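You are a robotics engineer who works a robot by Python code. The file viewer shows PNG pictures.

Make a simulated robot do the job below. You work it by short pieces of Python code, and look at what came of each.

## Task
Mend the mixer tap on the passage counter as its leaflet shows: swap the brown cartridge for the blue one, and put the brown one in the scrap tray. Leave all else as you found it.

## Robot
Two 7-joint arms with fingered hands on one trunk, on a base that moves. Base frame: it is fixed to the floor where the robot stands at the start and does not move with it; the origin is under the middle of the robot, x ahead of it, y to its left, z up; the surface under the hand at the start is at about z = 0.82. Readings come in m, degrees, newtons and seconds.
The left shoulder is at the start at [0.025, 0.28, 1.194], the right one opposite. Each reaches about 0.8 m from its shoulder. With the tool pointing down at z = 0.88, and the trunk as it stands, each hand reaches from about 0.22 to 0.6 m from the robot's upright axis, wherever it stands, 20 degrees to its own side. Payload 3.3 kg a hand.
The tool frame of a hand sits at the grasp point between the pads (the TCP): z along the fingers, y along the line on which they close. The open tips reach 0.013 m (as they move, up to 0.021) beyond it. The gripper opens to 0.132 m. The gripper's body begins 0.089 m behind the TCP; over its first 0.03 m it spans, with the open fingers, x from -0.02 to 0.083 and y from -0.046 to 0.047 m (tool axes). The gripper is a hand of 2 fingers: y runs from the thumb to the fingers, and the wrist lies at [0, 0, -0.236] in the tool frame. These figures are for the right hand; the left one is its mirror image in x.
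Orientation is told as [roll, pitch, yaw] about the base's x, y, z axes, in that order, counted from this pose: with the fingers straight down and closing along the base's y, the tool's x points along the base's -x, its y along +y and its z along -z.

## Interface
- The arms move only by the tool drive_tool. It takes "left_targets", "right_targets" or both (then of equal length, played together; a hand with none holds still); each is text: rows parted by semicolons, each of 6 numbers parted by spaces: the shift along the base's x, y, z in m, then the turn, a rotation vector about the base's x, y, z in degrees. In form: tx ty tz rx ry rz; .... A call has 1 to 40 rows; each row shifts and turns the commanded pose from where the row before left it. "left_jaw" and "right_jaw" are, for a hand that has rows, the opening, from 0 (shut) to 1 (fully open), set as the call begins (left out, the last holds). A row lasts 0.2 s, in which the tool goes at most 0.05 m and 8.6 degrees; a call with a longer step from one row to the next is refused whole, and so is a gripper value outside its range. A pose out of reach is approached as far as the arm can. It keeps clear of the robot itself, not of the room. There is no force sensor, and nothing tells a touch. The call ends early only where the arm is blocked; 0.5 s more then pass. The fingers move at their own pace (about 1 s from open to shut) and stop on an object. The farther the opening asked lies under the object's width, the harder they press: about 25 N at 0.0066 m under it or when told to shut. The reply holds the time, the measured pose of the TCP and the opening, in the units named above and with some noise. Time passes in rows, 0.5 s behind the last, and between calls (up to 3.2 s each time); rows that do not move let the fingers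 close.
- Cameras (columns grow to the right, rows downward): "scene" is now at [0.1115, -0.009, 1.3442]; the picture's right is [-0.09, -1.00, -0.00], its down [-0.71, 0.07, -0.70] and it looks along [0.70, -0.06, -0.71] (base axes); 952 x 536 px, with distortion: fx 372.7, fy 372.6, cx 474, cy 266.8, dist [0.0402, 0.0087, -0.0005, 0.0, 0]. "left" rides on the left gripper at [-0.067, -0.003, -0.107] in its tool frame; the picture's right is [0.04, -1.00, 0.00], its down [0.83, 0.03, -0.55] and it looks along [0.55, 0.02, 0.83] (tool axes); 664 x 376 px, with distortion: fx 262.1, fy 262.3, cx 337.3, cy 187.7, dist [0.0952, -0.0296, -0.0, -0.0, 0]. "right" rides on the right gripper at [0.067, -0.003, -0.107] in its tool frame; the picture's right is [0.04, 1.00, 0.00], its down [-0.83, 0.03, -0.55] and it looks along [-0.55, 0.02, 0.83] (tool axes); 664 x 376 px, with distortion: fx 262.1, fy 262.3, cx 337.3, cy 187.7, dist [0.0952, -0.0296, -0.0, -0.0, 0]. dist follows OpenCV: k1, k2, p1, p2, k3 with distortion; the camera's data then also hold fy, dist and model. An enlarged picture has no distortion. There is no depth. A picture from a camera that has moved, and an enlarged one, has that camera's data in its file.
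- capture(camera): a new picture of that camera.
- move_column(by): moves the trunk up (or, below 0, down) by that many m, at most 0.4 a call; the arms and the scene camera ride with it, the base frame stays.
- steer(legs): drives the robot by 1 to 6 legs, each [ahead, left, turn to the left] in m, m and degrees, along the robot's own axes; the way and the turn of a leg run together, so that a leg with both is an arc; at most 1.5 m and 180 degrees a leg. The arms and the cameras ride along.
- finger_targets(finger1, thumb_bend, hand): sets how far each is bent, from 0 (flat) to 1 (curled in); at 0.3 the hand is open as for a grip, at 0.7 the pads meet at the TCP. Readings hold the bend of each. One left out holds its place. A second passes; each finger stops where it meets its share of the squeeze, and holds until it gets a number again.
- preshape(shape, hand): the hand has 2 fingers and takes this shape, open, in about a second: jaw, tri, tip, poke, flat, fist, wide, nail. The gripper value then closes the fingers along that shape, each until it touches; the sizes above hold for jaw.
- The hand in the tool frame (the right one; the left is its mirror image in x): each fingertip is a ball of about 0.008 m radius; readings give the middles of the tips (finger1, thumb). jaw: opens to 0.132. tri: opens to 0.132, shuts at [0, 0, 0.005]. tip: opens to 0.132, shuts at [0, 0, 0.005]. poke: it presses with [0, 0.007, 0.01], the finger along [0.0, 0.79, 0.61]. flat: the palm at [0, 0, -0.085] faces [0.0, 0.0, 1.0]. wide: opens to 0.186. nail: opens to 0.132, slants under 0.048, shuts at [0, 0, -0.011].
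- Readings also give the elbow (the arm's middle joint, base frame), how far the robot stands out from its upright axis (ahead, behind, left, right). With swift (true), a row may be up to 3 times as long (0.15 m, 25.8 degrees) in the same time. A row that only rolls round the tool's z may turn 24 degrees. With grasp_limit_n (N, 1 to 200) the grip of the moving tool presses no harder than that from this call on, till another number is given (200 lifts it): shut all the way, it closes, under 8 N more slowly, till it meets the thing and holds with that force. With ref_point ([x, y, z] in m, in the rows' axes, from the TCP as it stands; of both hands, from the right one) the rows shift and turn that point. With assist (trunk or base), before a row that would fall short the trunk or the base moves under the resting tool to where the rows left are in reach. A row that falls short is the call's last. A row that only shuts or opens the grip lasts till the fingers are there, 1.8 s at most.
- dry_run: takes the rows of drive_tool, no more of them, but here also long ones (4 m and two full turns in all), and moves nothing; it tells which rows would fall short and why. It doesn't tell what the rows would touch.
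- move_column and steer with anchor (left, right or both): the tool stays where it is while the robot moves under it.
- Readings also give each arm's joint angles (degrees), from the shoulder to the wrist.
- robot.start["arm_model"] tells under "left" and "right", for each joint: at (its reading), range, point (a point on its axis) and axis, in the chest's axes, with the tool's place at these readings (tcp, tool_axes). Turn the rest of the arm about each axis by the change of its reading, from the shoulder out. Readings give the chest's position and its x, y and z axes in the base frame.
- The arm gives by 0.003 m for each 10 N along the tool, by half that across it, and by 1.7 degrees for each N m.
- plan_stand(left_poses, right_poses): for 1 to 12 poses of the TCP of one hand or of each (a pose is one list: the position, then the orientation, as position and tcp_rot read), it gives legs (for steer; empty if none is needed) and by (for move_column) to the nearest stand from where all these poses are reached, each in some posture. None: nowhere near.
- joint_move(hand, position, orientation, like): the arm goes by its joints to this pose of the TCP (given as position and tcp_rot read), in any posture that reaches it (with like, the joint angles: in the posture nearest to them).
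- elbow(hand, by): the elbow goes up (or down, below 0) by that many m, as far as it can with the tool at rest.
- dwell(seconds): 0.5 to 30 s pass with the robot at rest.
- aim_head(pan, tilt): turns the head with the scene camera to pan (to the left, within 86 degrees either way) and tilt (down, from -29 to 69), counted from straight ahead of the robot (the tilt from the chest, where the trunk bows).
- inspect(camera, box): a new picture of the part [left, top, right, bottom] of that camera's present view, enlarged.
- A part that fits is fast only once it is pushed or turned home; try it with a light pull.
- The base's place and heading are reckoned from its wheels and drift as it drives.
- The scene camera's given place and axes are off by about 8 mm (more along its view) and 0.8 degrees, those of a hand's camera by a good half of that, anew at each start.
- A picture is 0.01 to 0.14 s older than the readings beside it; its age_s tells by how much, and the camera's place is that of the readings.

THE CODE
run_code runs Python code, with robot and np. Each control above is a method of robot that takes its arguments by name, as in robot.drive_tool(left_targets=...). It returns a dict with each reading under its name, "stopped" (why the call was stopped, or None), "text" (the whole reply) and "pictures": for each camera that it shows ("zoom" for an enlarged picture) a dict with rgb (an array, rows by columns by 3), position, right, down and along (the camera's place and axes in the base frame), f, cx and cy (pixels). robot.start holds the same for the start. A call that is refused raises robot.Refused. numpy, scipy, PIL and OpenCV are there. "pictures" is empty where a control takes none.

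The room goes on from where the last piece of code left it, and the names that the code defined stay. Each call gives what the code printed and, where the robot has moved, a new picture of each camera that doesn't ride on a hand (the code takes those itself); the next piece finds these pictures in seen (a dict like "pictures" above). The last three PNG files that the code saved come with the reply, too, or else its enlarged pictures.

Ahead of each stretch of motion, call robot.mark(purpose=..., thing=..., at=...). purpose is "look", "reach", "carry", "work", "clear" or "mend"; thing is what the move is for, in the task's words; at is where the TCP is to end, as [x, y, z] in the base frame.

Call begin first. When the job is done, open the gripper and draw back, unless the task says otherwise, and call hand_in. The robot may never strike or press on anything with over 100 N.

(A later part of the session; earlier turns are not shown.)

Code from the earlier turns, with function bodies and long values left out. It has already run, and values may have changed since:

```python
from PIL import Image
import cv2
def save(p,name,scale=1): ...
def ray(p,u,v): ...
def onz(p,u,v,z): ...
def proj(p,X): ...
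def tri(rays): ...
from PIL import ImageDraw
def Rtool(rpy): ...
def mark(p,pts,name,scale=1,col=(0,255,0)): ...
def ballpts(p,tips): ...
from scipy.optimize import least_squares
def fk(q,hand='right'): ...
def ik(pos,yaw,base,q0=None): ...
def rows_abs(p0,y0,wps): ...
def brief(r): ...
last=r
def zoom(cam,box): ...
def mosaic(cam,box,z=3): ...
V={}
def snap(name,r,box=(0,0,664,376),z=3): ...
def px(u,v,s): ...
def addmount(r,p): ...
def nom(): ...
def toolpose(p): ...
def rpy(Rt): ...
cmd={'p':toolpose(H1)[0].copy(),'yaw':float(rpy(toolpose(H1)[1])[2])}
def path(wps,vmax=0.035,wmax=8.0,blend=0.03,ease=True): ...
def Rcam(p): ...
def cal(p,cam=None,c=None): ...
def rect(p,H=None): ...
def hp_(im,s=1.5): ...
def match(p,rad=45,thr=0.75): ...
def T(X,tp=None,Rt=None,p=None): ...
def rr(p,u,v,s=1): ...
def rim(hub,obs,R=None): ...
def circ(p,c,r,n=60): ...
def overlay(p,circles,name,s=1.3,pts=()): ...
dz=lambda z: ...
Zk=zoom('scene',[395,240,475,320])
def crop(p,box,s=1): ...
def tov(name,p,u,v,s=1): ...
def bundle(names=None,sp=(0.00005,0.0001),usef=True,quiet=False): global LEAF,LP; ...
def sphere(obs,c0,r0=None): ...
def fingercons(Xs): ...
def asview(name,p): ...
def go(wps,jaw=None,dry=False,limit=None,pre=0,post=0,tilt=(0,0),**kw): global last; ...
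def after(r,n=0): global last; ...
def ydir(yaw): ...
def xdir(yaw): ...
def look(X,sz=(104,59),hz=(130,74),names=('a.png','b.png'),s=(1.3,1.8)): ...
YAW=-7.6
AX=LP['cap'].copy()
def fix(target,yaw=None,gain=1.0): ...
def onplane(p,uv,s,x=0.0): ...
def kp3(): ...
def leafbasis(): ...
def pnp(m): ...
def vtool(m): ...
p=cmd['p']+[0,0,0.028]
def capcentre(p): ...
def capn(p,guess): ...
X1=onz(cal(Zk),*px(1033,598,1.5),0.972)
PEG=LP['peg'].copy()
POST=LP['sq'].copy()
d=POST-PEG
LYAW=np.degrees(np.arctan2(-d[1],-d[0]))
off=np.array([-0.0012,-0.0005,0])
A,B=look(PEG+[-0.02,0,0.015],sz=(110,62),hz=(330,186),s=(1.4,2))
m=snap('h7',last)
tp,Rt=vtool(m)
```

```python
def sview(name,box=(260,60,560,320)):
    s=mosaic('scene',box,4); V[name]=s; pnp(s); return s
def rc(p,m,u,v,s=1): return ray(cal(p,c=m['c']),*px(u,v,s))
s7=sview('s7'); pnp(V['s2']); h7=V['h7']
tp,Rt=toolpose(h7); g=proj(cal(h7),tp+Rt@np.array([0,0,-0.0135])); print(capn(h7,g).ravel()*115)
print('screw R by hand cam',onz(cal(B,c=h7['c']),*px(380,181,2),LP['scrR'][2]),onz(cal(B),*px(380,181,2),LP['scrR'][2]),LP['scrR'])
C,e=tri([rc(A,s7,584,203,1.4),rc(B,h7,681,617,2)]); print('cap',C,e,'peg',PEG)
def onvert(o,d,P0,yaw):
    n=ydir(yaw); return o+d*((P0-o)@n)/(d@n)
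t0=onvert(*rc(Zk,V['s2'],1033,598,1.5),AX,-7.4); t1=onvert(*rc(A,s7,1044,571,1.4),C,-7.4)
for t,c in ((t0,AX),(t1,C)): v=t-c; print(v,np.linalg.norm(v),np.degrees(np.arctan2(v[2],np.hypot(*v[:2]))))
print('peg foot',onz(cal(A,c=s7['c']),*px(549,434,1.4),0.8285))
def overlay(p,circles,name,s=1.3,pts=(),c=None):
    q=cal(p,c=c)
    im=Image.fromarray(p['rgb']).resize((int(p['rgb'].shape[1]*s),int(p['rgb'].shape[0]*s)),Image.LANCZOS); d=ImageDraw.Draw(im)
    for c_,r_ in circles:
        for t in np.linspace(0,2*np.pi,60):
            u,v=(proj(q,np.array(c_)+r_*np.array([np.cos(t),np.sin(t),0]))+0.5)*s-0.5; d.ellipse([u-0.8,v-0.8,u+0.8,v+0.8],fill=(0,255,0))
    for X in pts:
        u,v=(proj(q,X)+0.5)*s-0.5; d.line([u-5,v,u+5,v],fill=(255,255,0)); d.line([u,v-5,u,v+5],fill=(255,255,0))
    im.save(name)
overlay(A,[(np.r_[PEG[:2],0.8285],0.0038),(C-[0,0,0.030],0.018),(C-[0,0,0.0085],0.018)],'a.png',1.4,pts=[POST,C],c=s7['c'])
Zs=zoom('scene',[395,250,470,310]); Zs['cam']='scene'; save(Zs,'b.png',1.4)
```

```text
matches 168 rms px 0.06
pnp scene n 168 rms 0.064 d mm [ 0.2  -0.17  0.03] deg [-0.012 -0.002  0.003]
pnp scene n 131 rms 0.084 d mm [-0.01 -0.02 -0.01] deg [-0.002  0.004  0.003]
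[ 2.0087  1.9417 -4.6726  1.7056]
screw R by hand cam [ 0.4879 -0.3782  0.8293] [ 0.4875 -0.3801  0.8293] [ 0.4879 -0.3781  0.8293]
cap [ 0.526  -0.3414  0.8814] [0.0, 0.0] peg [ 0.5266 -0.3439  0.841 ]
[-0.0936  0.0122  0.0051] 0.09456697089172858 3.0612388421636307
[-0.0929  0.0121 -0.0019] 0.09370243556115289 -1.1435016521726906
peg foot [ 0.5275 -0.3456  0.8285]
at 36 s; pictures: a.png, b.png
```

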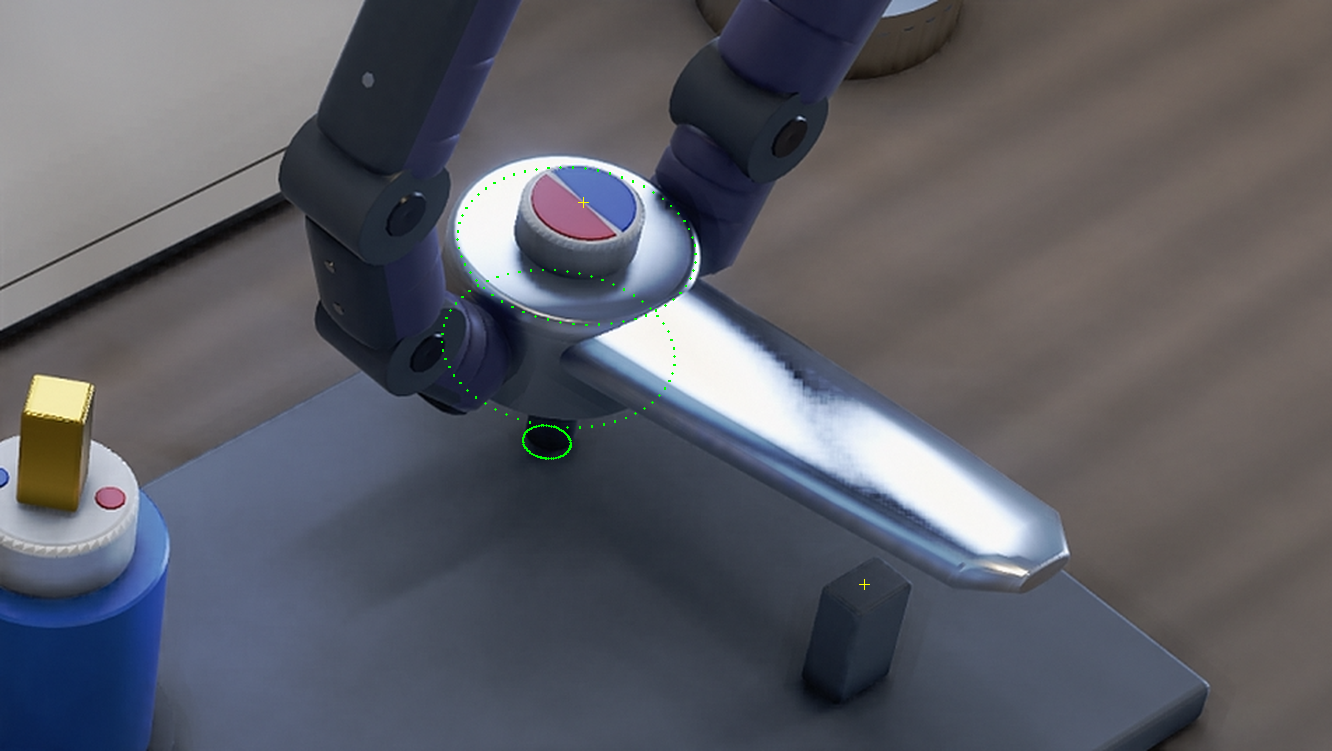

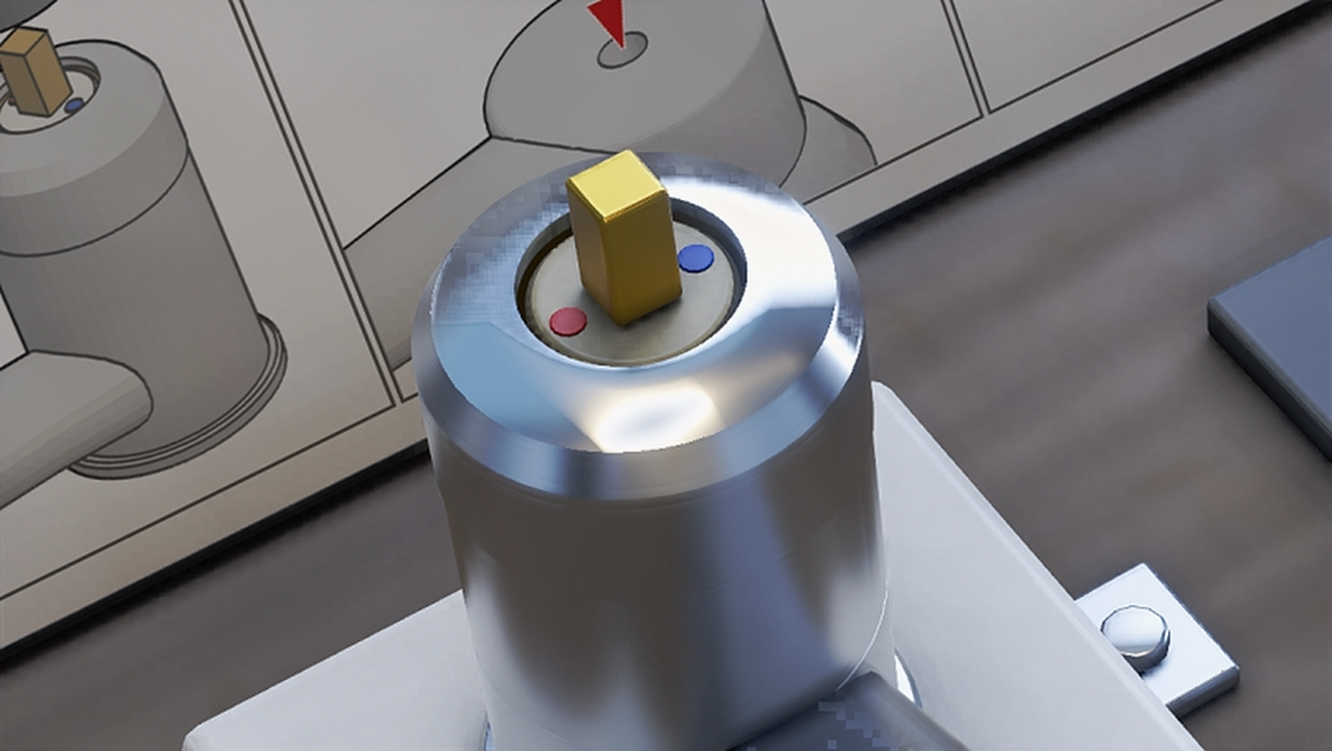

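```python
def same(a,b):
    s=a['f']/b['f']; M=np.array([[s,0,a['cx']-s*b['cx']],[0,s,a['cy']-s*b['cy']]]); return cv2.warpAffine(b['rgb'],M,a['rgb'].shape[1::-1])
a=V['h5']; ims=[a['rgb'][0:680,780:1180],same(a,V['h6'])[0:680,780:1180],same(a,V['h7'])[0:680,780:1180]]
im=np.concatenate(ims,1).copy()
for k in range(3):
    for x in (80,90,280,290): im[::6,400*k+x]=(0,255,0)
save(im,'a.png',1.3)
for k,i in enumerate(ims):
    for row in (15,200):
        g=np.abs(np.diff(i[row-3:row+4].astype(float).mean(0),axis=0)).sum(1)
        print(k,row,'L',np.argsort(-g[50:120])[:4]+50,'R',np.argsort(-g[255:330])[:4]+255)
```

```text
0 15 L [118 119 117 115] R [270 258 260 329]
0 200 L [114 113 115 116] R [326 325 327 324]
1 15 L [119 117 116 118] R [265 266 264 263]
1 200 L [115 117 116 119] R [323 322 324 272]
2 15 L [109  65  77 119] R [269 268 267 266]
2 200 L [ 59 118 119 105] R [325 324 272 271]
at 36 s; pictures: a.png
```

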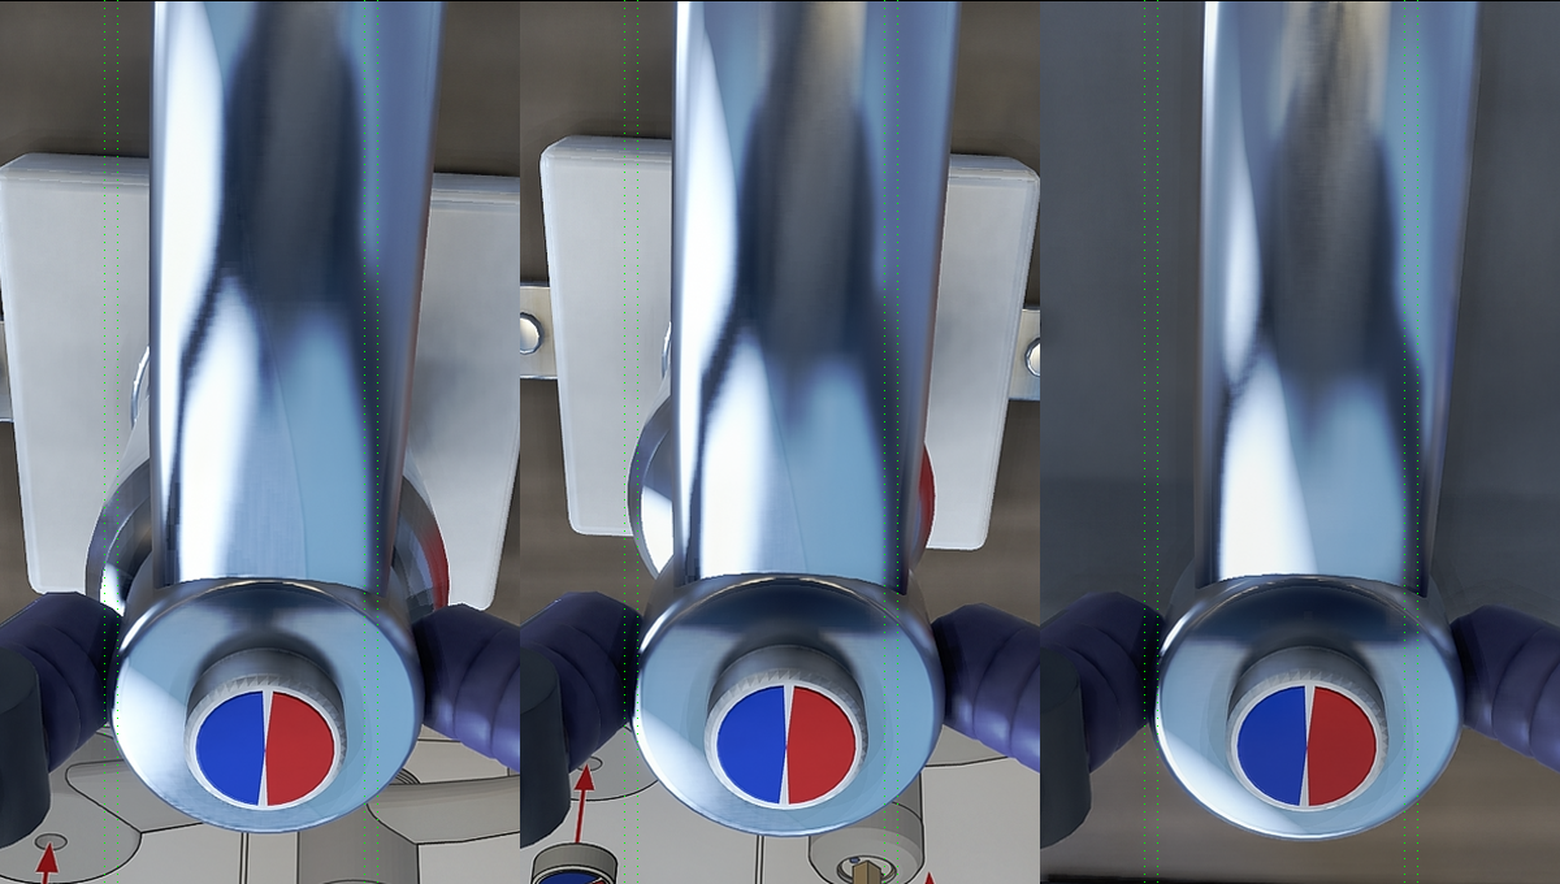

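```python
p=cmd['p']+[-0.0011,-0.0021,0]
r=go([(p[0],p[1],p[2]-0.005,YAW+0.3),(p[0],p[1],p[2]-0.0213,YAW+0.3)],vmax=0.005,blend=0.002,post=1)
A,B=look(PEG+[-0.02,0,0.005],sz=(110,62),hz=(330,186),s=(1.4,2))
```

```text
t 37.7 rows 7 stopped None | cmd [ 0.5243 -0.3465  0.8467 -7.3   ] | tool [ 0.5247 -0.3473  0.8462] [-0.43  0.24 -7.36] err mm [ 0.5 -0.8 -0.5] | w 0.0344 [0.61, 0.59] [[-0.0009, 0.0235, 0.0048], [0.0007, -0.0245, 0.0039]] | q [109.0, 62.2, -128.1, 85.7, -68.3, 9.2, 29.8]
at 38 s; pictures: scene, a.png, b.png
```

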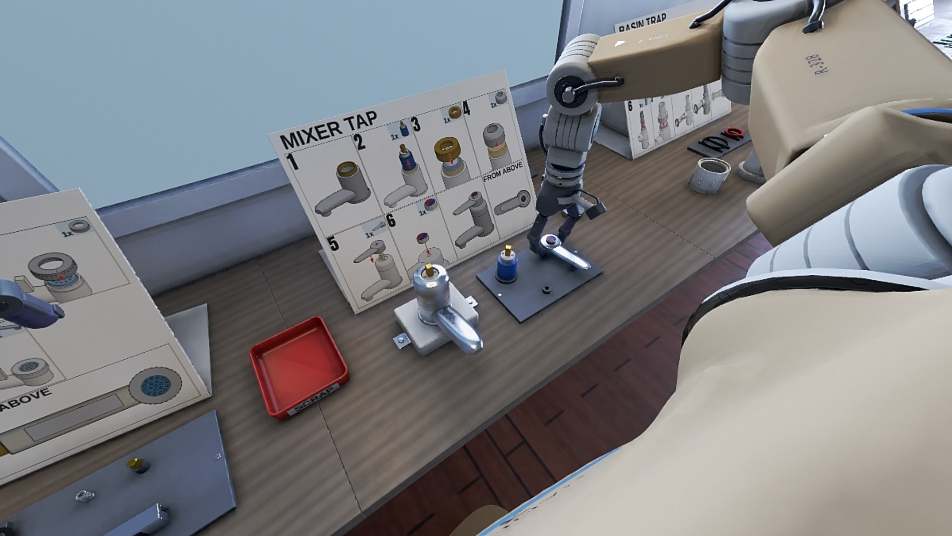

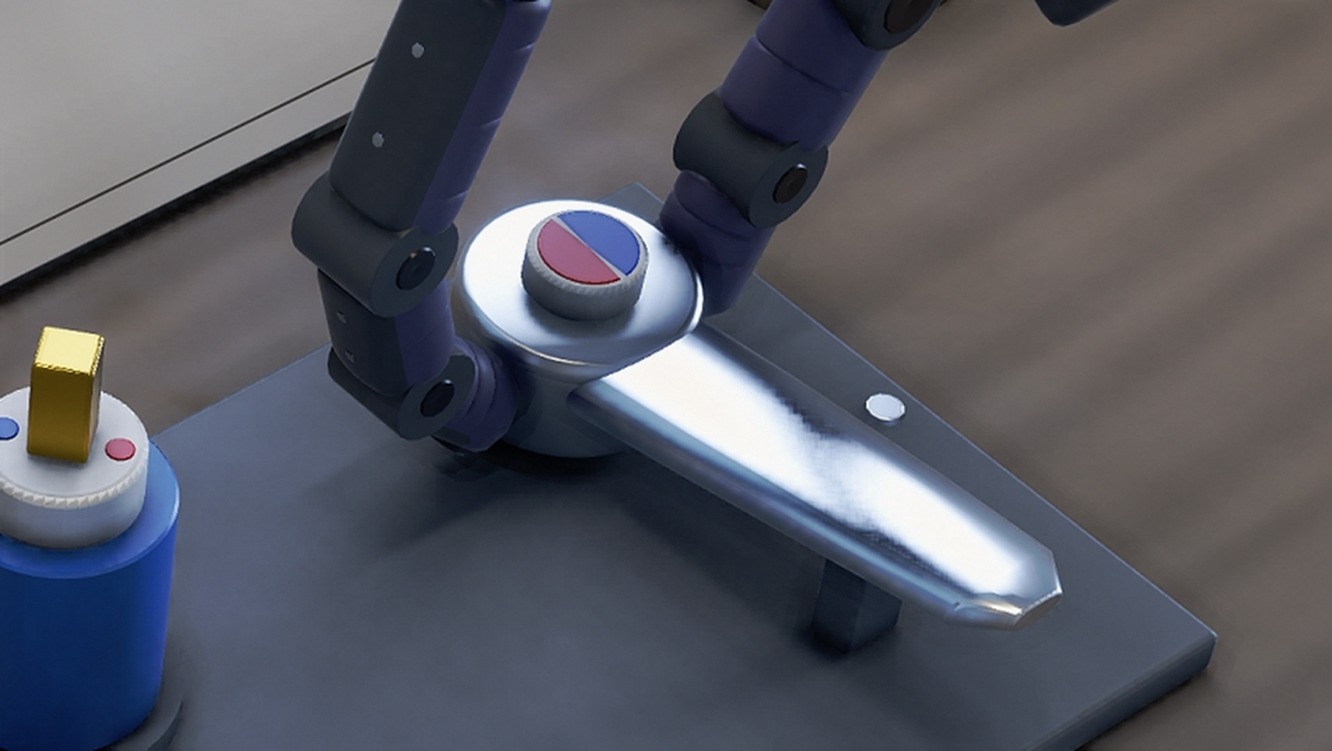

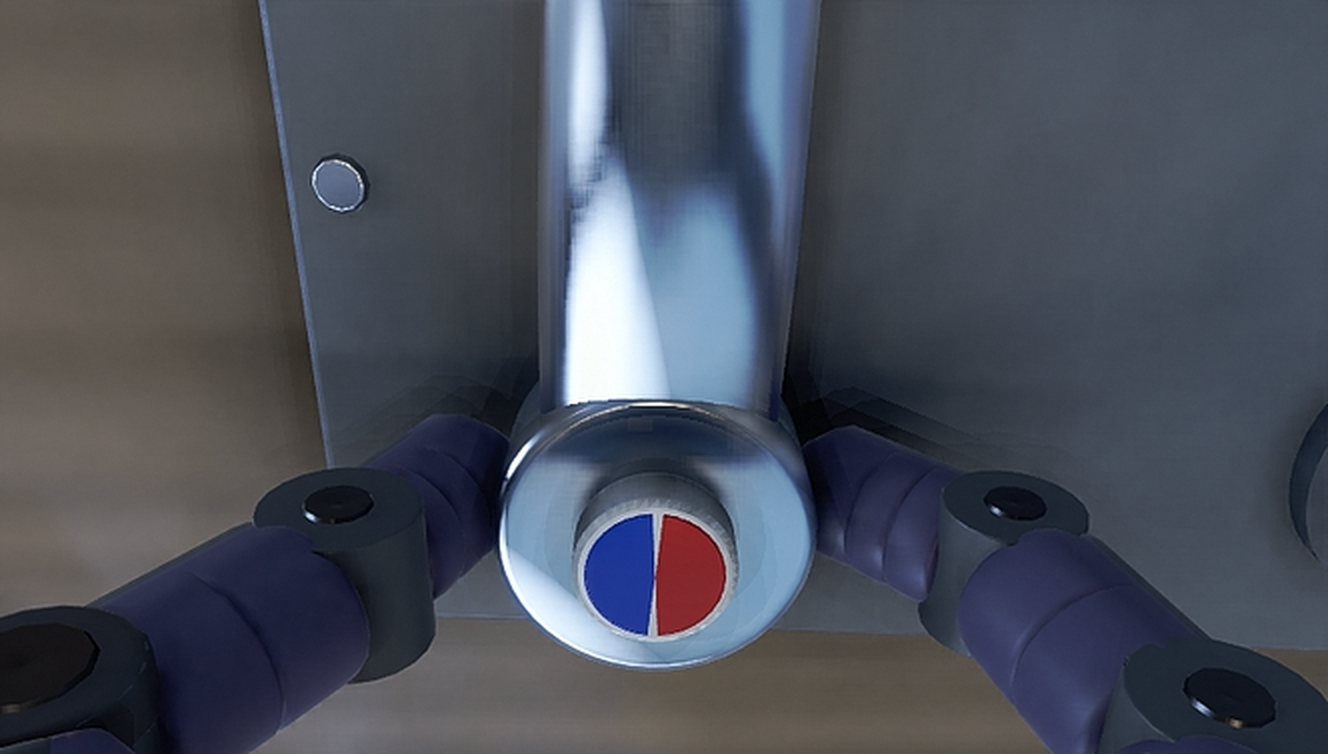

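```python
p=cmd['p'].copy()
r=go([(p[0],p[1],p[2]-0.001,cmd['yaw'])],jaw=0.43,pre=0,post=2)
LEVPARK=cmd['p'].copy(); LEVPARKYAW=cmd['yaw']
robot.mark(purpose='reach',thing='dome of the mixer tap',at=[AX[0],AX[1],0.931])
p=cmd['p'].copy()
r=go([(p[0],p[1],0.96,YAW),(0.545,-0.14,1.0,YAW),(0.5467,-0.0837,0.995,YAW),(0.5467,-0.0837,0.975,YAW)],jaw=0.56,vmax=0.04,blend=0.04,post=2)
m=snap('h8',last); pnp(m); tp,Rt=vtool(m); print(tp,rpy(Rt)); s8=sview('s8')
A,B=look(np.r_[AX[:2],0.935],sz=(100,57),hz=(170,96))
Zl2=zoom('scene',[520,222,610,282]); Zl2['cam']='scene'; save(Zl2,'c.png')
```

```text
t 38.7 rows 3 stopped None | cmd [ 0.5243 -0.3465  0.8457 -7.3   ] | tool [ 0.5259 -0.3473  0.8448] [-0.27  0.14 -7.43] err mm [ 1.6 -0.8 -0.9] | w 0.0572 [0.53, 0.52] [[-0.0001, 0.0361, 0.0048], [0.0001, -0.0364, 0.0031]] | q [108.7, 61.9, -128.1, 85.2, -68.0, 9.5, 29.7]
t 41.4 rows 13 stopped None | cmd [ 0.5467 -0.0837  0.975  -7.6   ] | tool [ 0.5477 -0.0826  0.9758] [-0.46  0.29 -7.43] err mm [1.  1.1 0.8] | w 0.0724 [0.48, 0.48] [[-0.0003, 0.0452, 0.005], [-0.0005, -0.0452, 0.0043]] | q [123.7, 28.4, -118.6, 104.8, -71.5, 24.0, 80.3]
matches 69 rms px 0.15
pnp right n 69 rms 0.168 d mm [ 0.73 -0.49  0.6 ] deg [-0.004 -0.039 -0.046]
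[ 0.5477 -0.082   0.975 ] [-0.5205  0.2864 -7.409 ]
matches 113 rms px 0.07
pnp scene n 113 rms 0.072 d mm [-0.03 -0.06  0.03] deg [-0.003  0.007 -0.002]
at 41 s; pictures: scene, a.png, b.png, c.png
```

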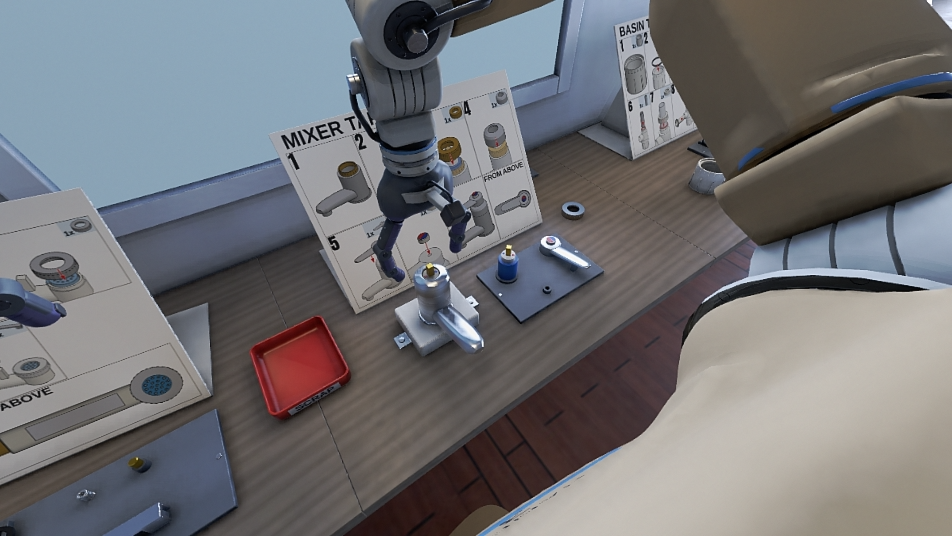

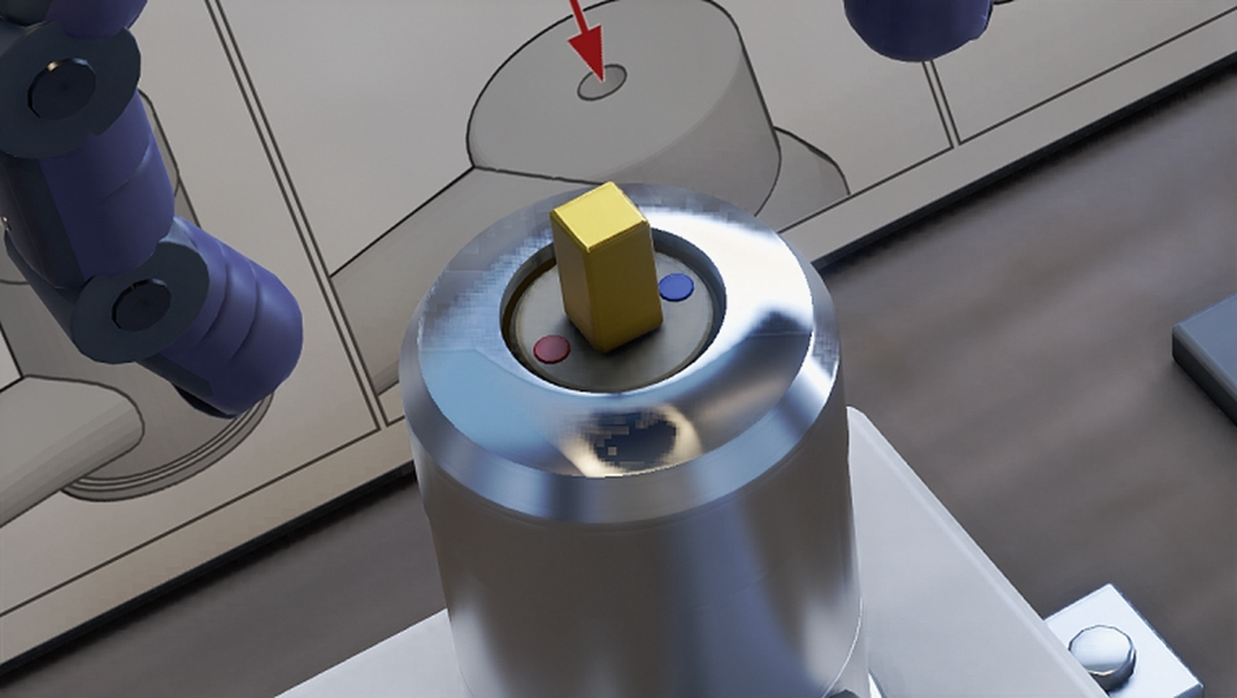

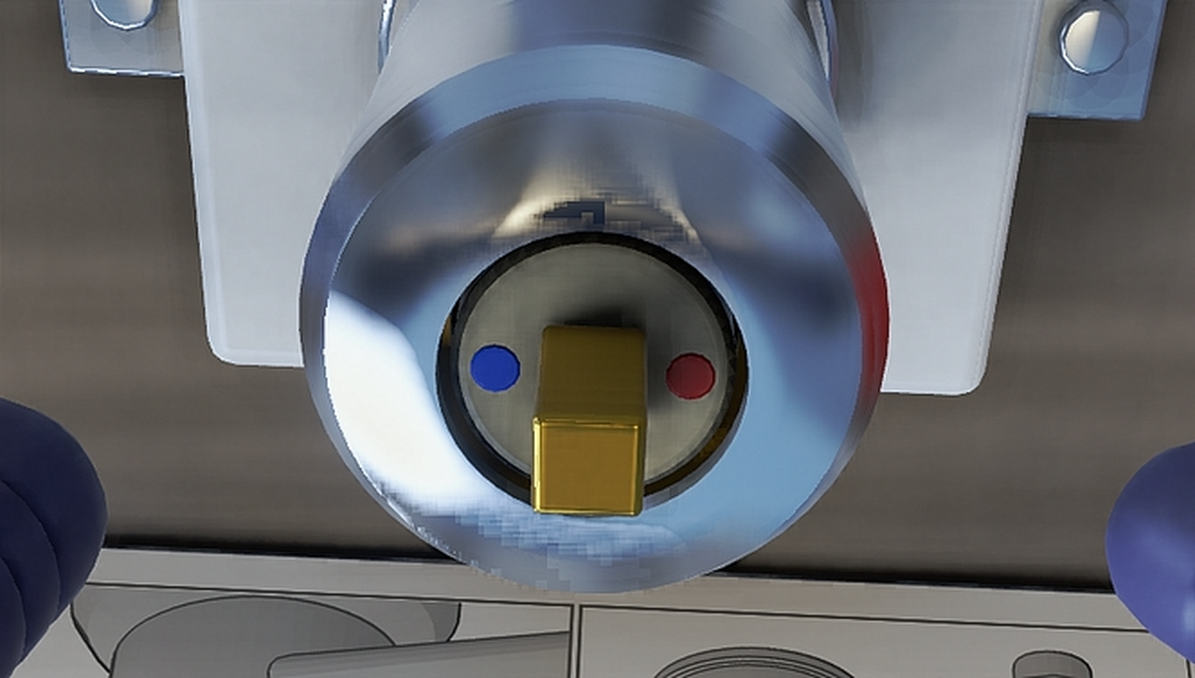

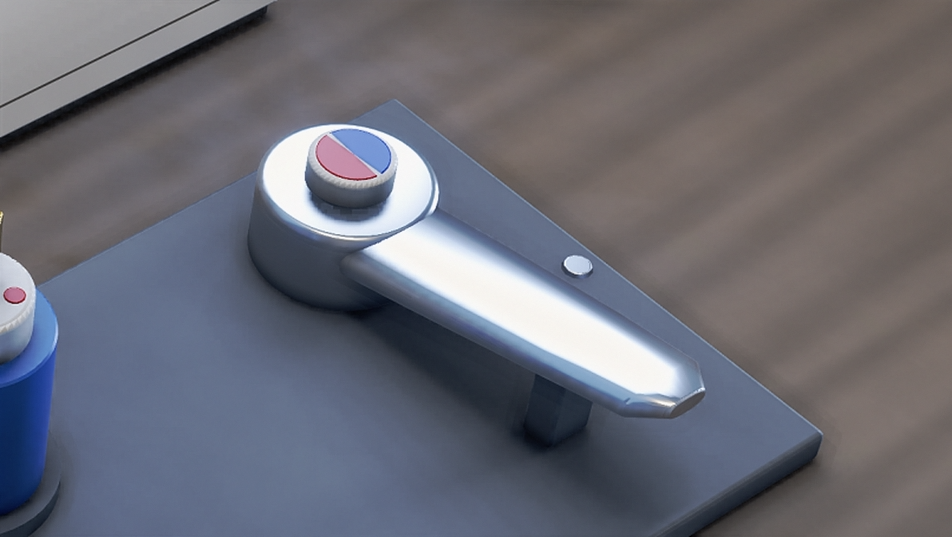

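```python
h8=V['h8']
def t2(a,b,A_=None,B_=None,sa=1.3,sb=1.8,sv=None,hv=None):
    return tri([rc(A_ or A,sv,*a,sa),rc(B_ or B,hv,*b,sb)])
RED0,e1=t2((551,348),(690,376),sv=s8,hv=h8); BLU0,e2=t2((676,287),(495,368),sv=s8,hv=h8); STEM0,e3=t2((600,215),(588,468),sv=s8,hv=h8)
d=RED0-BLU0; print(RED0,BLU0,(RED0+BLU0)/2,np.degrees(np.arctan2(d[1],d[0])),np.linalg.norm(d),STEM0,e1,e2,e3,AX)
def fitcircle(obs,c0,r0,fixxy=False):
    rays=[rc(p,mv,*uv,s) for p,mv,s,pts in obs for uv in pts]
    def f(x):
        c=np.r_[c0[:2],x[2]] if fixxy else x[:3]
        return np.array([np.linalg.norm((o+d*(c[2]-o[2])/d[2]-c)[:2])-x[3] for o,d in rays])*1000
    s=least_squares(f,np.r_[c0,r0],x_scale=0.001); return s.x,np.round(s.fun,2)
print('hole',fitcircle([(A,s8,1.3,[(500,315),(510,355),(550,385),(610,393),(680,375),(720,330),(726,295),(700,245),(660,227),(520,265)]),(B,h8,1.8,[(436,370),(455,295),(520,245),(595,231),(680,255),(735,315),(748,375),(725,445),(680,487),(470,460)])],np.r_[AX[:2],0.943],0.013))
print('cone2',fitcircle([(A,s8,1.3,[(418,350),(440,410),(510,460),(600,477),(700,458),(780,400),(812,320)]),(B,h8,1.8,[(324,330),(345,240),(420,150),(510,108),(595,97),(690,112),(780,170)])],np.r_[AX[:2],0.938],0.023))
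print('cyl top',fitcircle([(A,s8,1.3,[(402,385),(430,450),(510,505),(610,523),(710,503),(800,440),(838,360)]),(B,h8,1.8,[(300,320),(330,200),(410,100),(510,52),(595,44),(700,62),(800,130),(888,310)])],np.r_[AX[:2],0.933],0.026))
Zd=zoom('scene',[400,258,470,330]); Zd['cam']='scene'
overlay(Zd,[(np.r_[AX[:2],z],0.026) for z in (0.915,)],'a.png',1.4,c=s8['c'])
```

```text
[ 0.5493 -0.0749  0.9412] [ 0.547  -0.0916  0.9411] [ 0.5481 -0.0832  0.9411] 82.23326525317609 0.01689281931945046 [ 0.5479 -0.0833  0.9589] [0.0, 0.0] [0.0001, 0.0001] [0.0001, 0.0001] [ 0.5481 -0.0833  0.973 ]
hole (array([ 0.5479, -0.0833,  0.9429,  0.0134]), array([-0.07,  0.22,  0.2 , -0.06,  0.29, -0.09, -0.14,  0.33,  0.27,  0.2 , -0.21,  0.13, -0.17, -0.22, -0.01,  0.06,  0.01, -0.17, -0.37, -0.18]))
cone2 (array([ 0.548 , -0.0833,  0.9396,  0.0233]), array([ 0.06,  0.05, -0.17, -0.05,  0.17,  0.03, -0.07, -0.07,  0.08,  0.06, -0.11, -0.09,  0.16, -0.06]))
cyl top (array([ 0.5478, -0.0832,  0.9349,  0.0259]), array([ 0.1 , -0.12, -0.28,  0.09,  0.23,  0.07,  0.05,  0.05, -0.28,  0.03,  0.08, -0.09,  0.08, -0.28,  0.27]))
at 41 s; pictures: a.png
```

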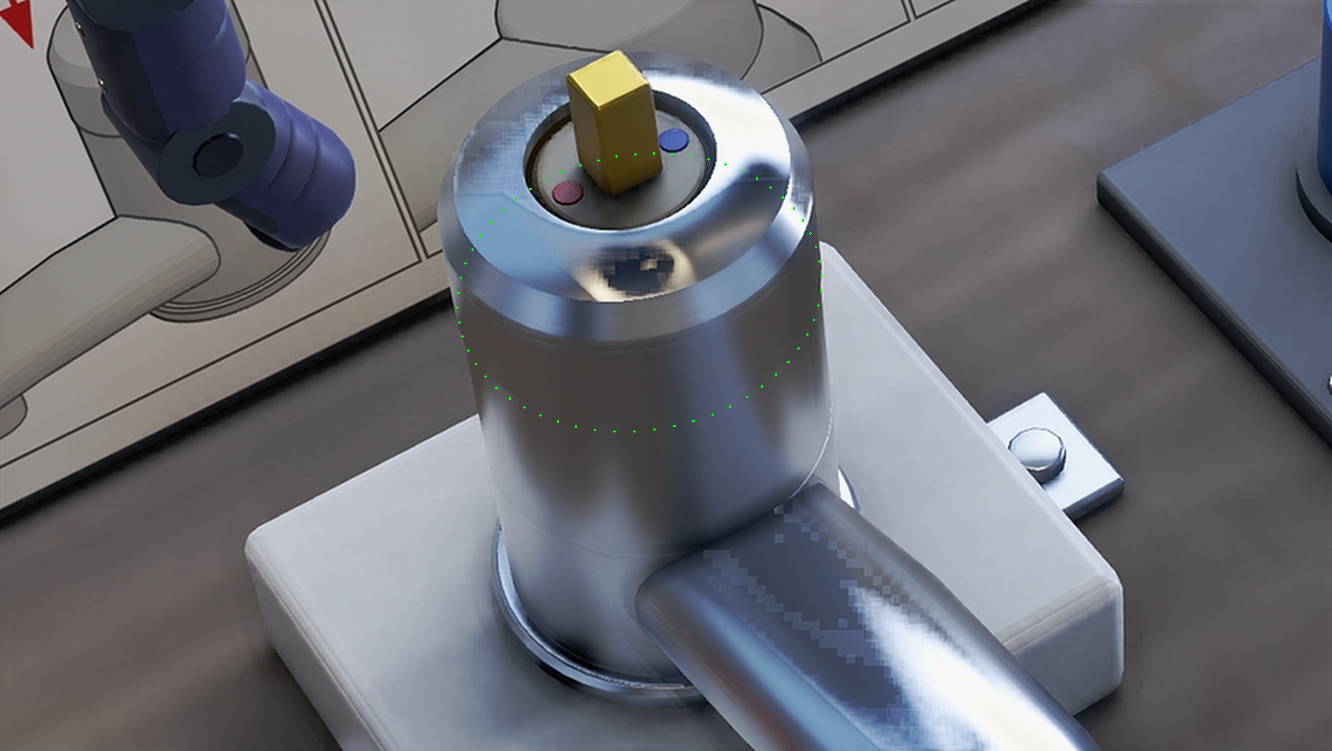

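```python
AX=np.array([0.5480,-0.0833,0.973]); YAW=-7.8
def vfix(m,target,yaw=None):
    tp,Rt=vtool(m); y=cmd['yaw'] if yaw is None else cmd['yaw']+(yaw-rpy(Rt)[2])
    return (*(cmd['p']+np.array(target)-tp),y)
w=vfix(h8,[AX[0],AX[1],0.933])
r=go([w],vmax=0.014,tilt=(0.4,-0.25),post=1)
r=go([w],jaw=0.0,limit=25,post=5)
m=snap('h9',last); pnp(m); tp,Rt=vtool(m); print(tp,rpy(Rt)); DOMECMD=cmd['p'].copy()
A,B=look(np.r_[AX[:2],0.93],sz=(110,62),hz=(230,130)); B_dome=B
```

```text
t 43.0 rows 6 stopped None | cmd [ 0.547 -0.085  0.933 -7.6  ] | tool [ 0.5489 -0.0841  0.9326] [ 0.14 -0.06 -7.37] err mm [ 1.9  0.9 -0.4] | w 0.0724 [0.48, 0.48] [[-0.0003, 0.0452, 0.005], [-0.0005, -0.0452, 0.0043]] | q [118.1, 29.6, -119.8, 105.6, -68.4, 17.6, 80.6]
t 45.4 rows 6 stopped None | cmd [ 0.547 -0.085  0.933 -7.6  ] | tool [ 0.5486 -0.0842  0.9324] [ 0.15 -0.04 -7.26] err mm [ 1.6  0.8 -0.6] | w 0.0475 [0.56, 0.56] [[0.0002, 0.0322, 0.0052], [0.0007, -0.0298, 0.0043]] | q [118.0, 29.6, -119.8, 105.6, -68.4, 17.6, 80.5]
matches 47 rms px 0.09
pnp right n 47 rms 0.10600000000000001 d mm [-0.56  0.67 -1.69] deg [ 0.01 -0.05 -0.02]
[ 0.5481 -0.0848  0.9342] [ 0.1008 -0.0306 -7.2706]
at 45 s; pictures: scene, a.png, b.png
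```

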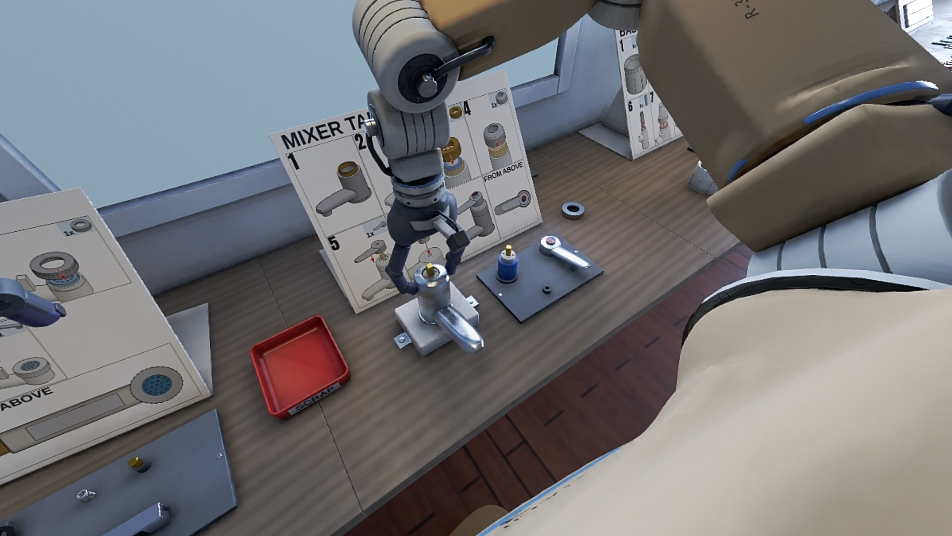

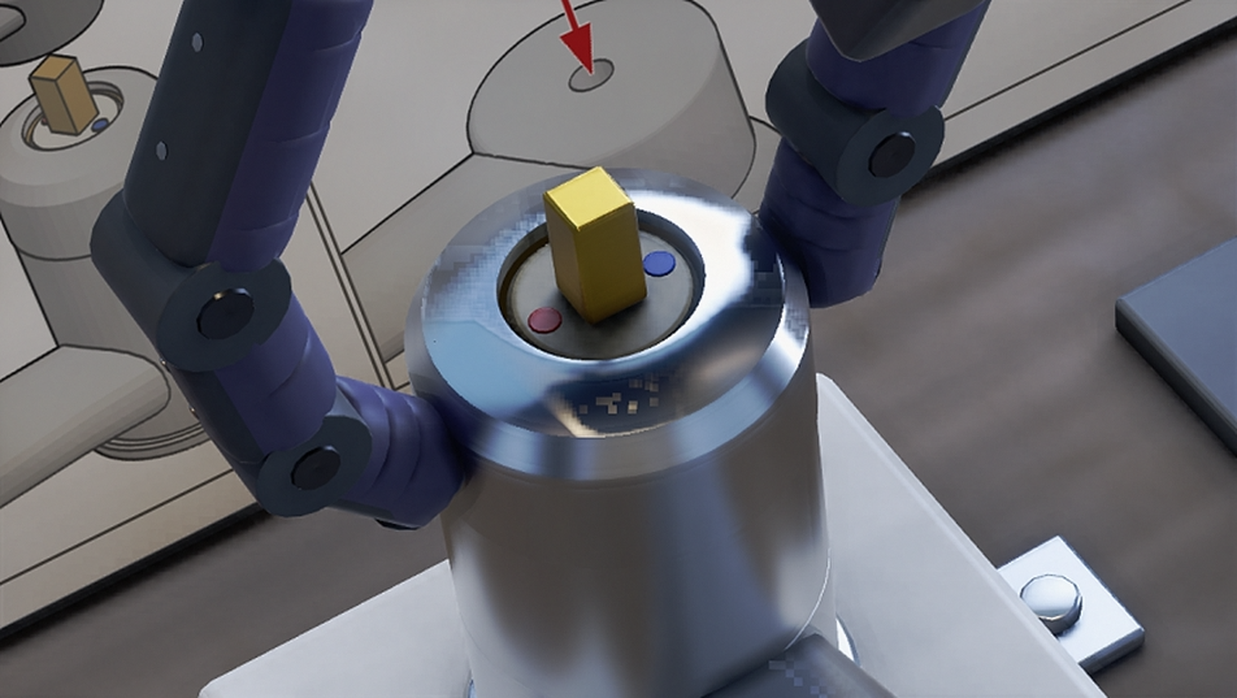

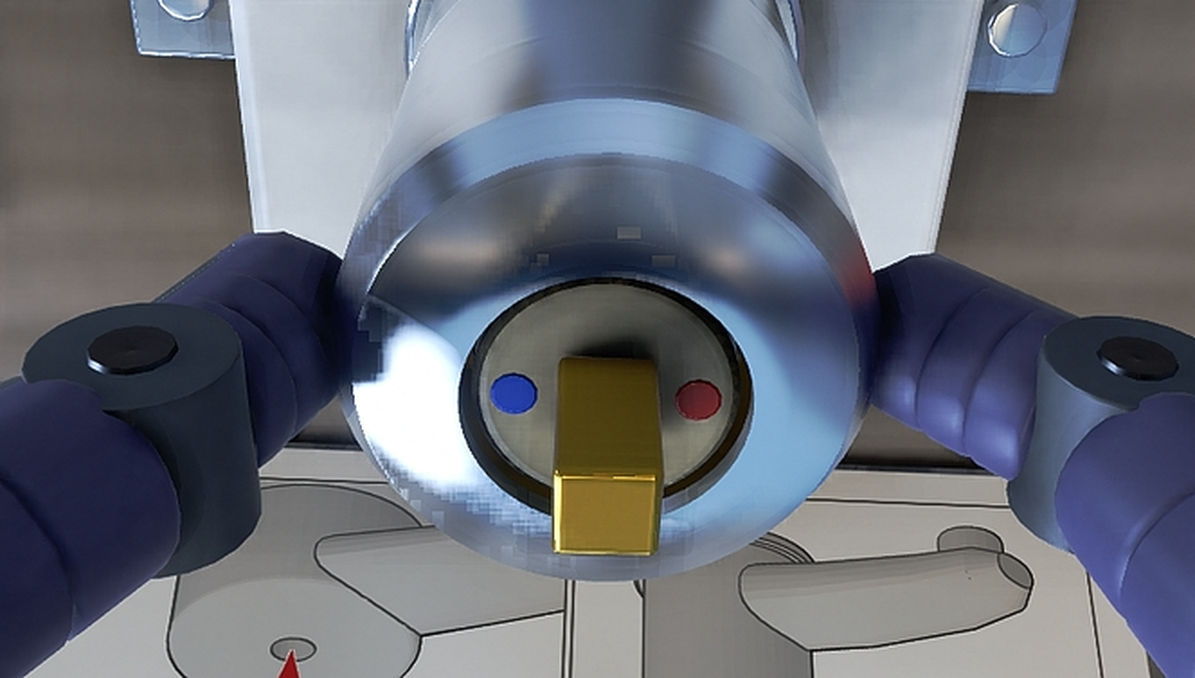

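```python
robot.mark(purpose='work',thing='dome of the mixer tap',at=[0.548,-0.0833,0.985])
p=cmd['p']+[0,0.0005,0.005]
r=go([(*p,cmd['yaw'])],vmax=0.0025,post=0)
A,B=look(np.r_[AX[:2],0.93],sz=(110,62),hz=(230,130))
```

```text
t 46.7 rows 4 stopped None | cmd [ 0.547  -0.0845  0.938  -7.6   ] | tool [ 0.5485 -0.084   0.9388] [ 0.14 -0.15 -7.28] err mm [1.5 0.5 0.7] | w 0.0475 [0.56, 0.56] [[0.0002, 0.0322, 0.0052], [0.0007, -0.0298, 0.0043]] | q [118.6, 29.5, -119.4, 105.5, -68.9, 18.3, 80.6]
at 47 s; pictures: scene, a.png, b.png
```

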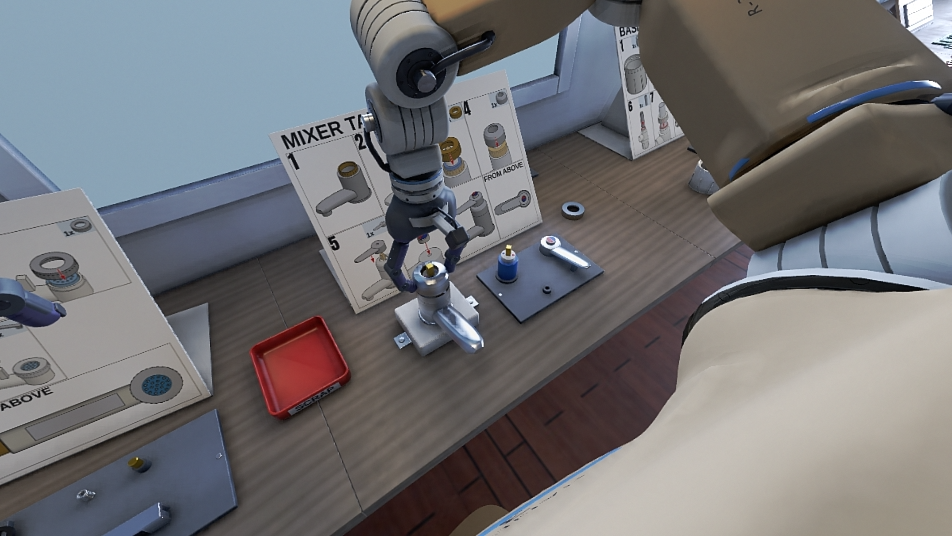

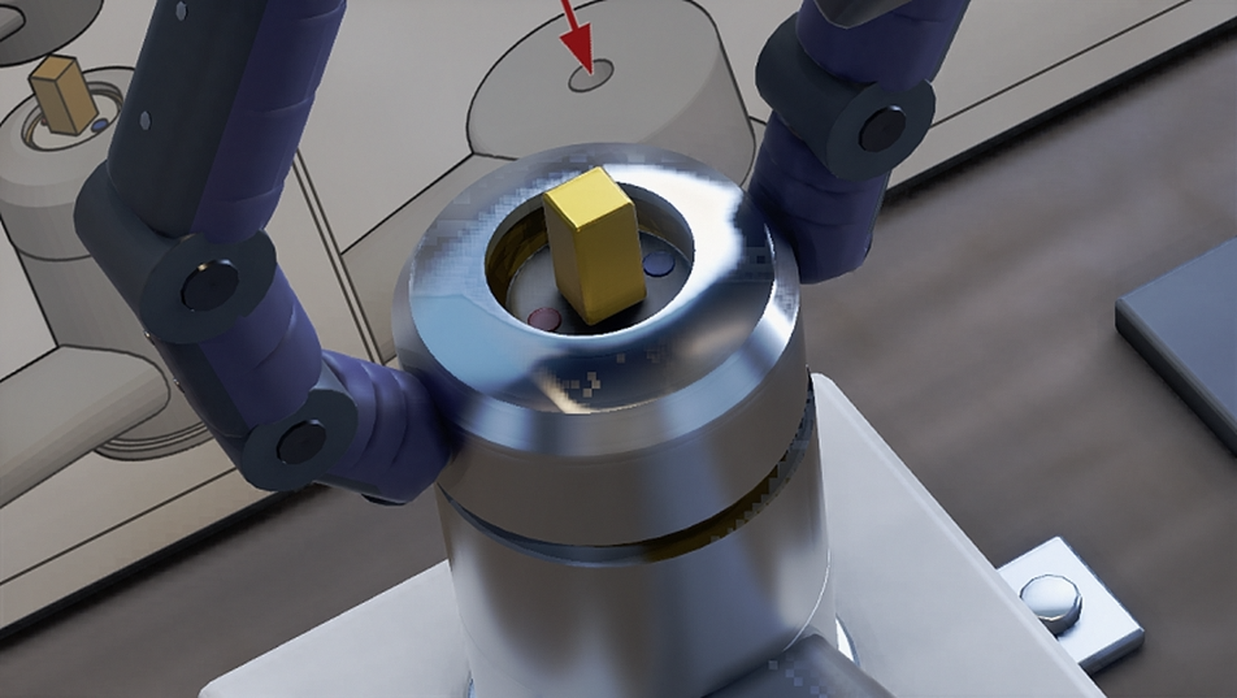

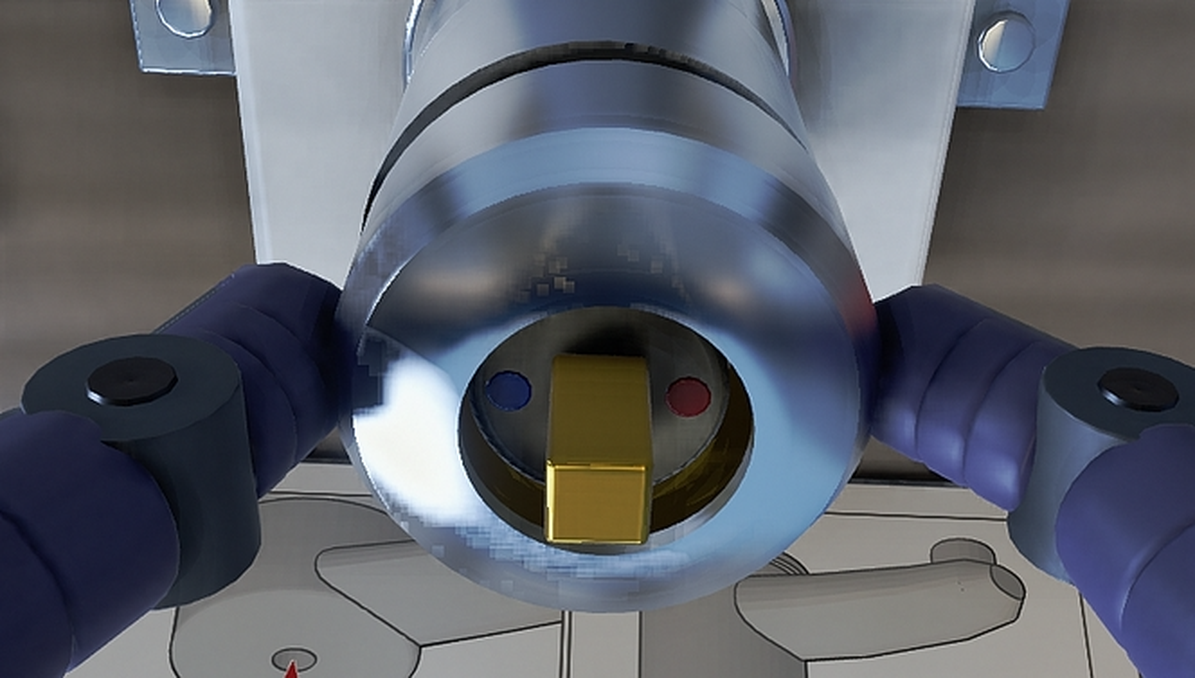

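```python
def oncyl(o,d,c,r):
    oc=(o-c)[:2]; a=d[:2]@d[:2]; b=2*oc@d[:2]; cc=oc@oc-r*r; t=(-b-np.sqrt(b*b-4*a*cc))/(2*a); return o+d*t
print('body top',oncyl(*rr(A,600,568,1.3),AX,0.0259),'dome bottom',oncyl(*rr(A,600,547,1.3),AX,0.0259))
# counter height: match wood texture between scene and hand views
def orth(m,z,x0,x1,y0,y1,res=0.0005):
    q=cal(m,c=m.get('c')); xs=np.arange(x0,x1,res); ys=np.arange(y0,y1,res)
    X=np.stack(np.meshgrid(xs,ys,indexing='ij'),-1); X=np.concatenate([X,np.full(X.shape[:2]+(1,),z)],-1)
    Y=(X-q['position'])@np.array([q['right'],q['down'],q['along']]).T
    return cv2.remap(m['rgb'],(q['cx']+q['f']*Y[...,0]/Y[...,2]).astype(np.float32),(q['cy']+q['f']*Y[...,1]/Y[...,2]).astype(np.float32),cv2.INTER_LINEAR)
for box in [(0.47,0.545,0.03,0.16),(0.47,0.60,0.0,0.04)]:
    sc=[]
    zs=np.arange(0.816,0.832,0.001)
    for z in zs:
        a=hp_(orth(V['s2'],z,*box),1.0)[12:-12,12:-12]; b=hp_(orth(V['h2'],z,*box),1.0)[12:-12,12:-12]; sc.append(np.corrcoef(a.ravel(),b.ravel())[0,1])
    print(zs[np.argmax(sc)],np.round(sc,2))
save(orth(V['s2'],0.824,0.33,0.75,-0.45,0.25)[::-1,::-1].copy(),'a.png')
print(go([(0.547,-0.0845,0.995,YAW),(0.475,0.115,0.995,YAW),(0.475,0.115,0.84,YAW),(0.475,0.115,0.95,YAW),(0.47,0.03,0.95,YAW),(0.47,0.03,0.84,YAW)],dry=True,vmax=0.05))
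```

```text
body top [ 0.5294 -0.0652  0.9171] dome bottom [ 0.5291 -0.0655  0.9215]
0.832 [-0.03 -0.03 -0.02 -0.01  0.    0.01  0.02  0.01  0.   -0.   -0.    0.    0.01  0.02  0.02  0.03  0.04]
0.826 [-0.05 -0.03  0.    0.04  0.07  0.11  0.14  0.17  0.2   0.21  0.22  0.21  0.21  0.19  0.17  0.16  0.14]
every row is in reach
right fingertips at the last pose, as now bent (base frame): [[0.476, 0.063, 0.836], [0.468, 0.001, 0.837]]
at 47 s; pictures: scene, a.png
```

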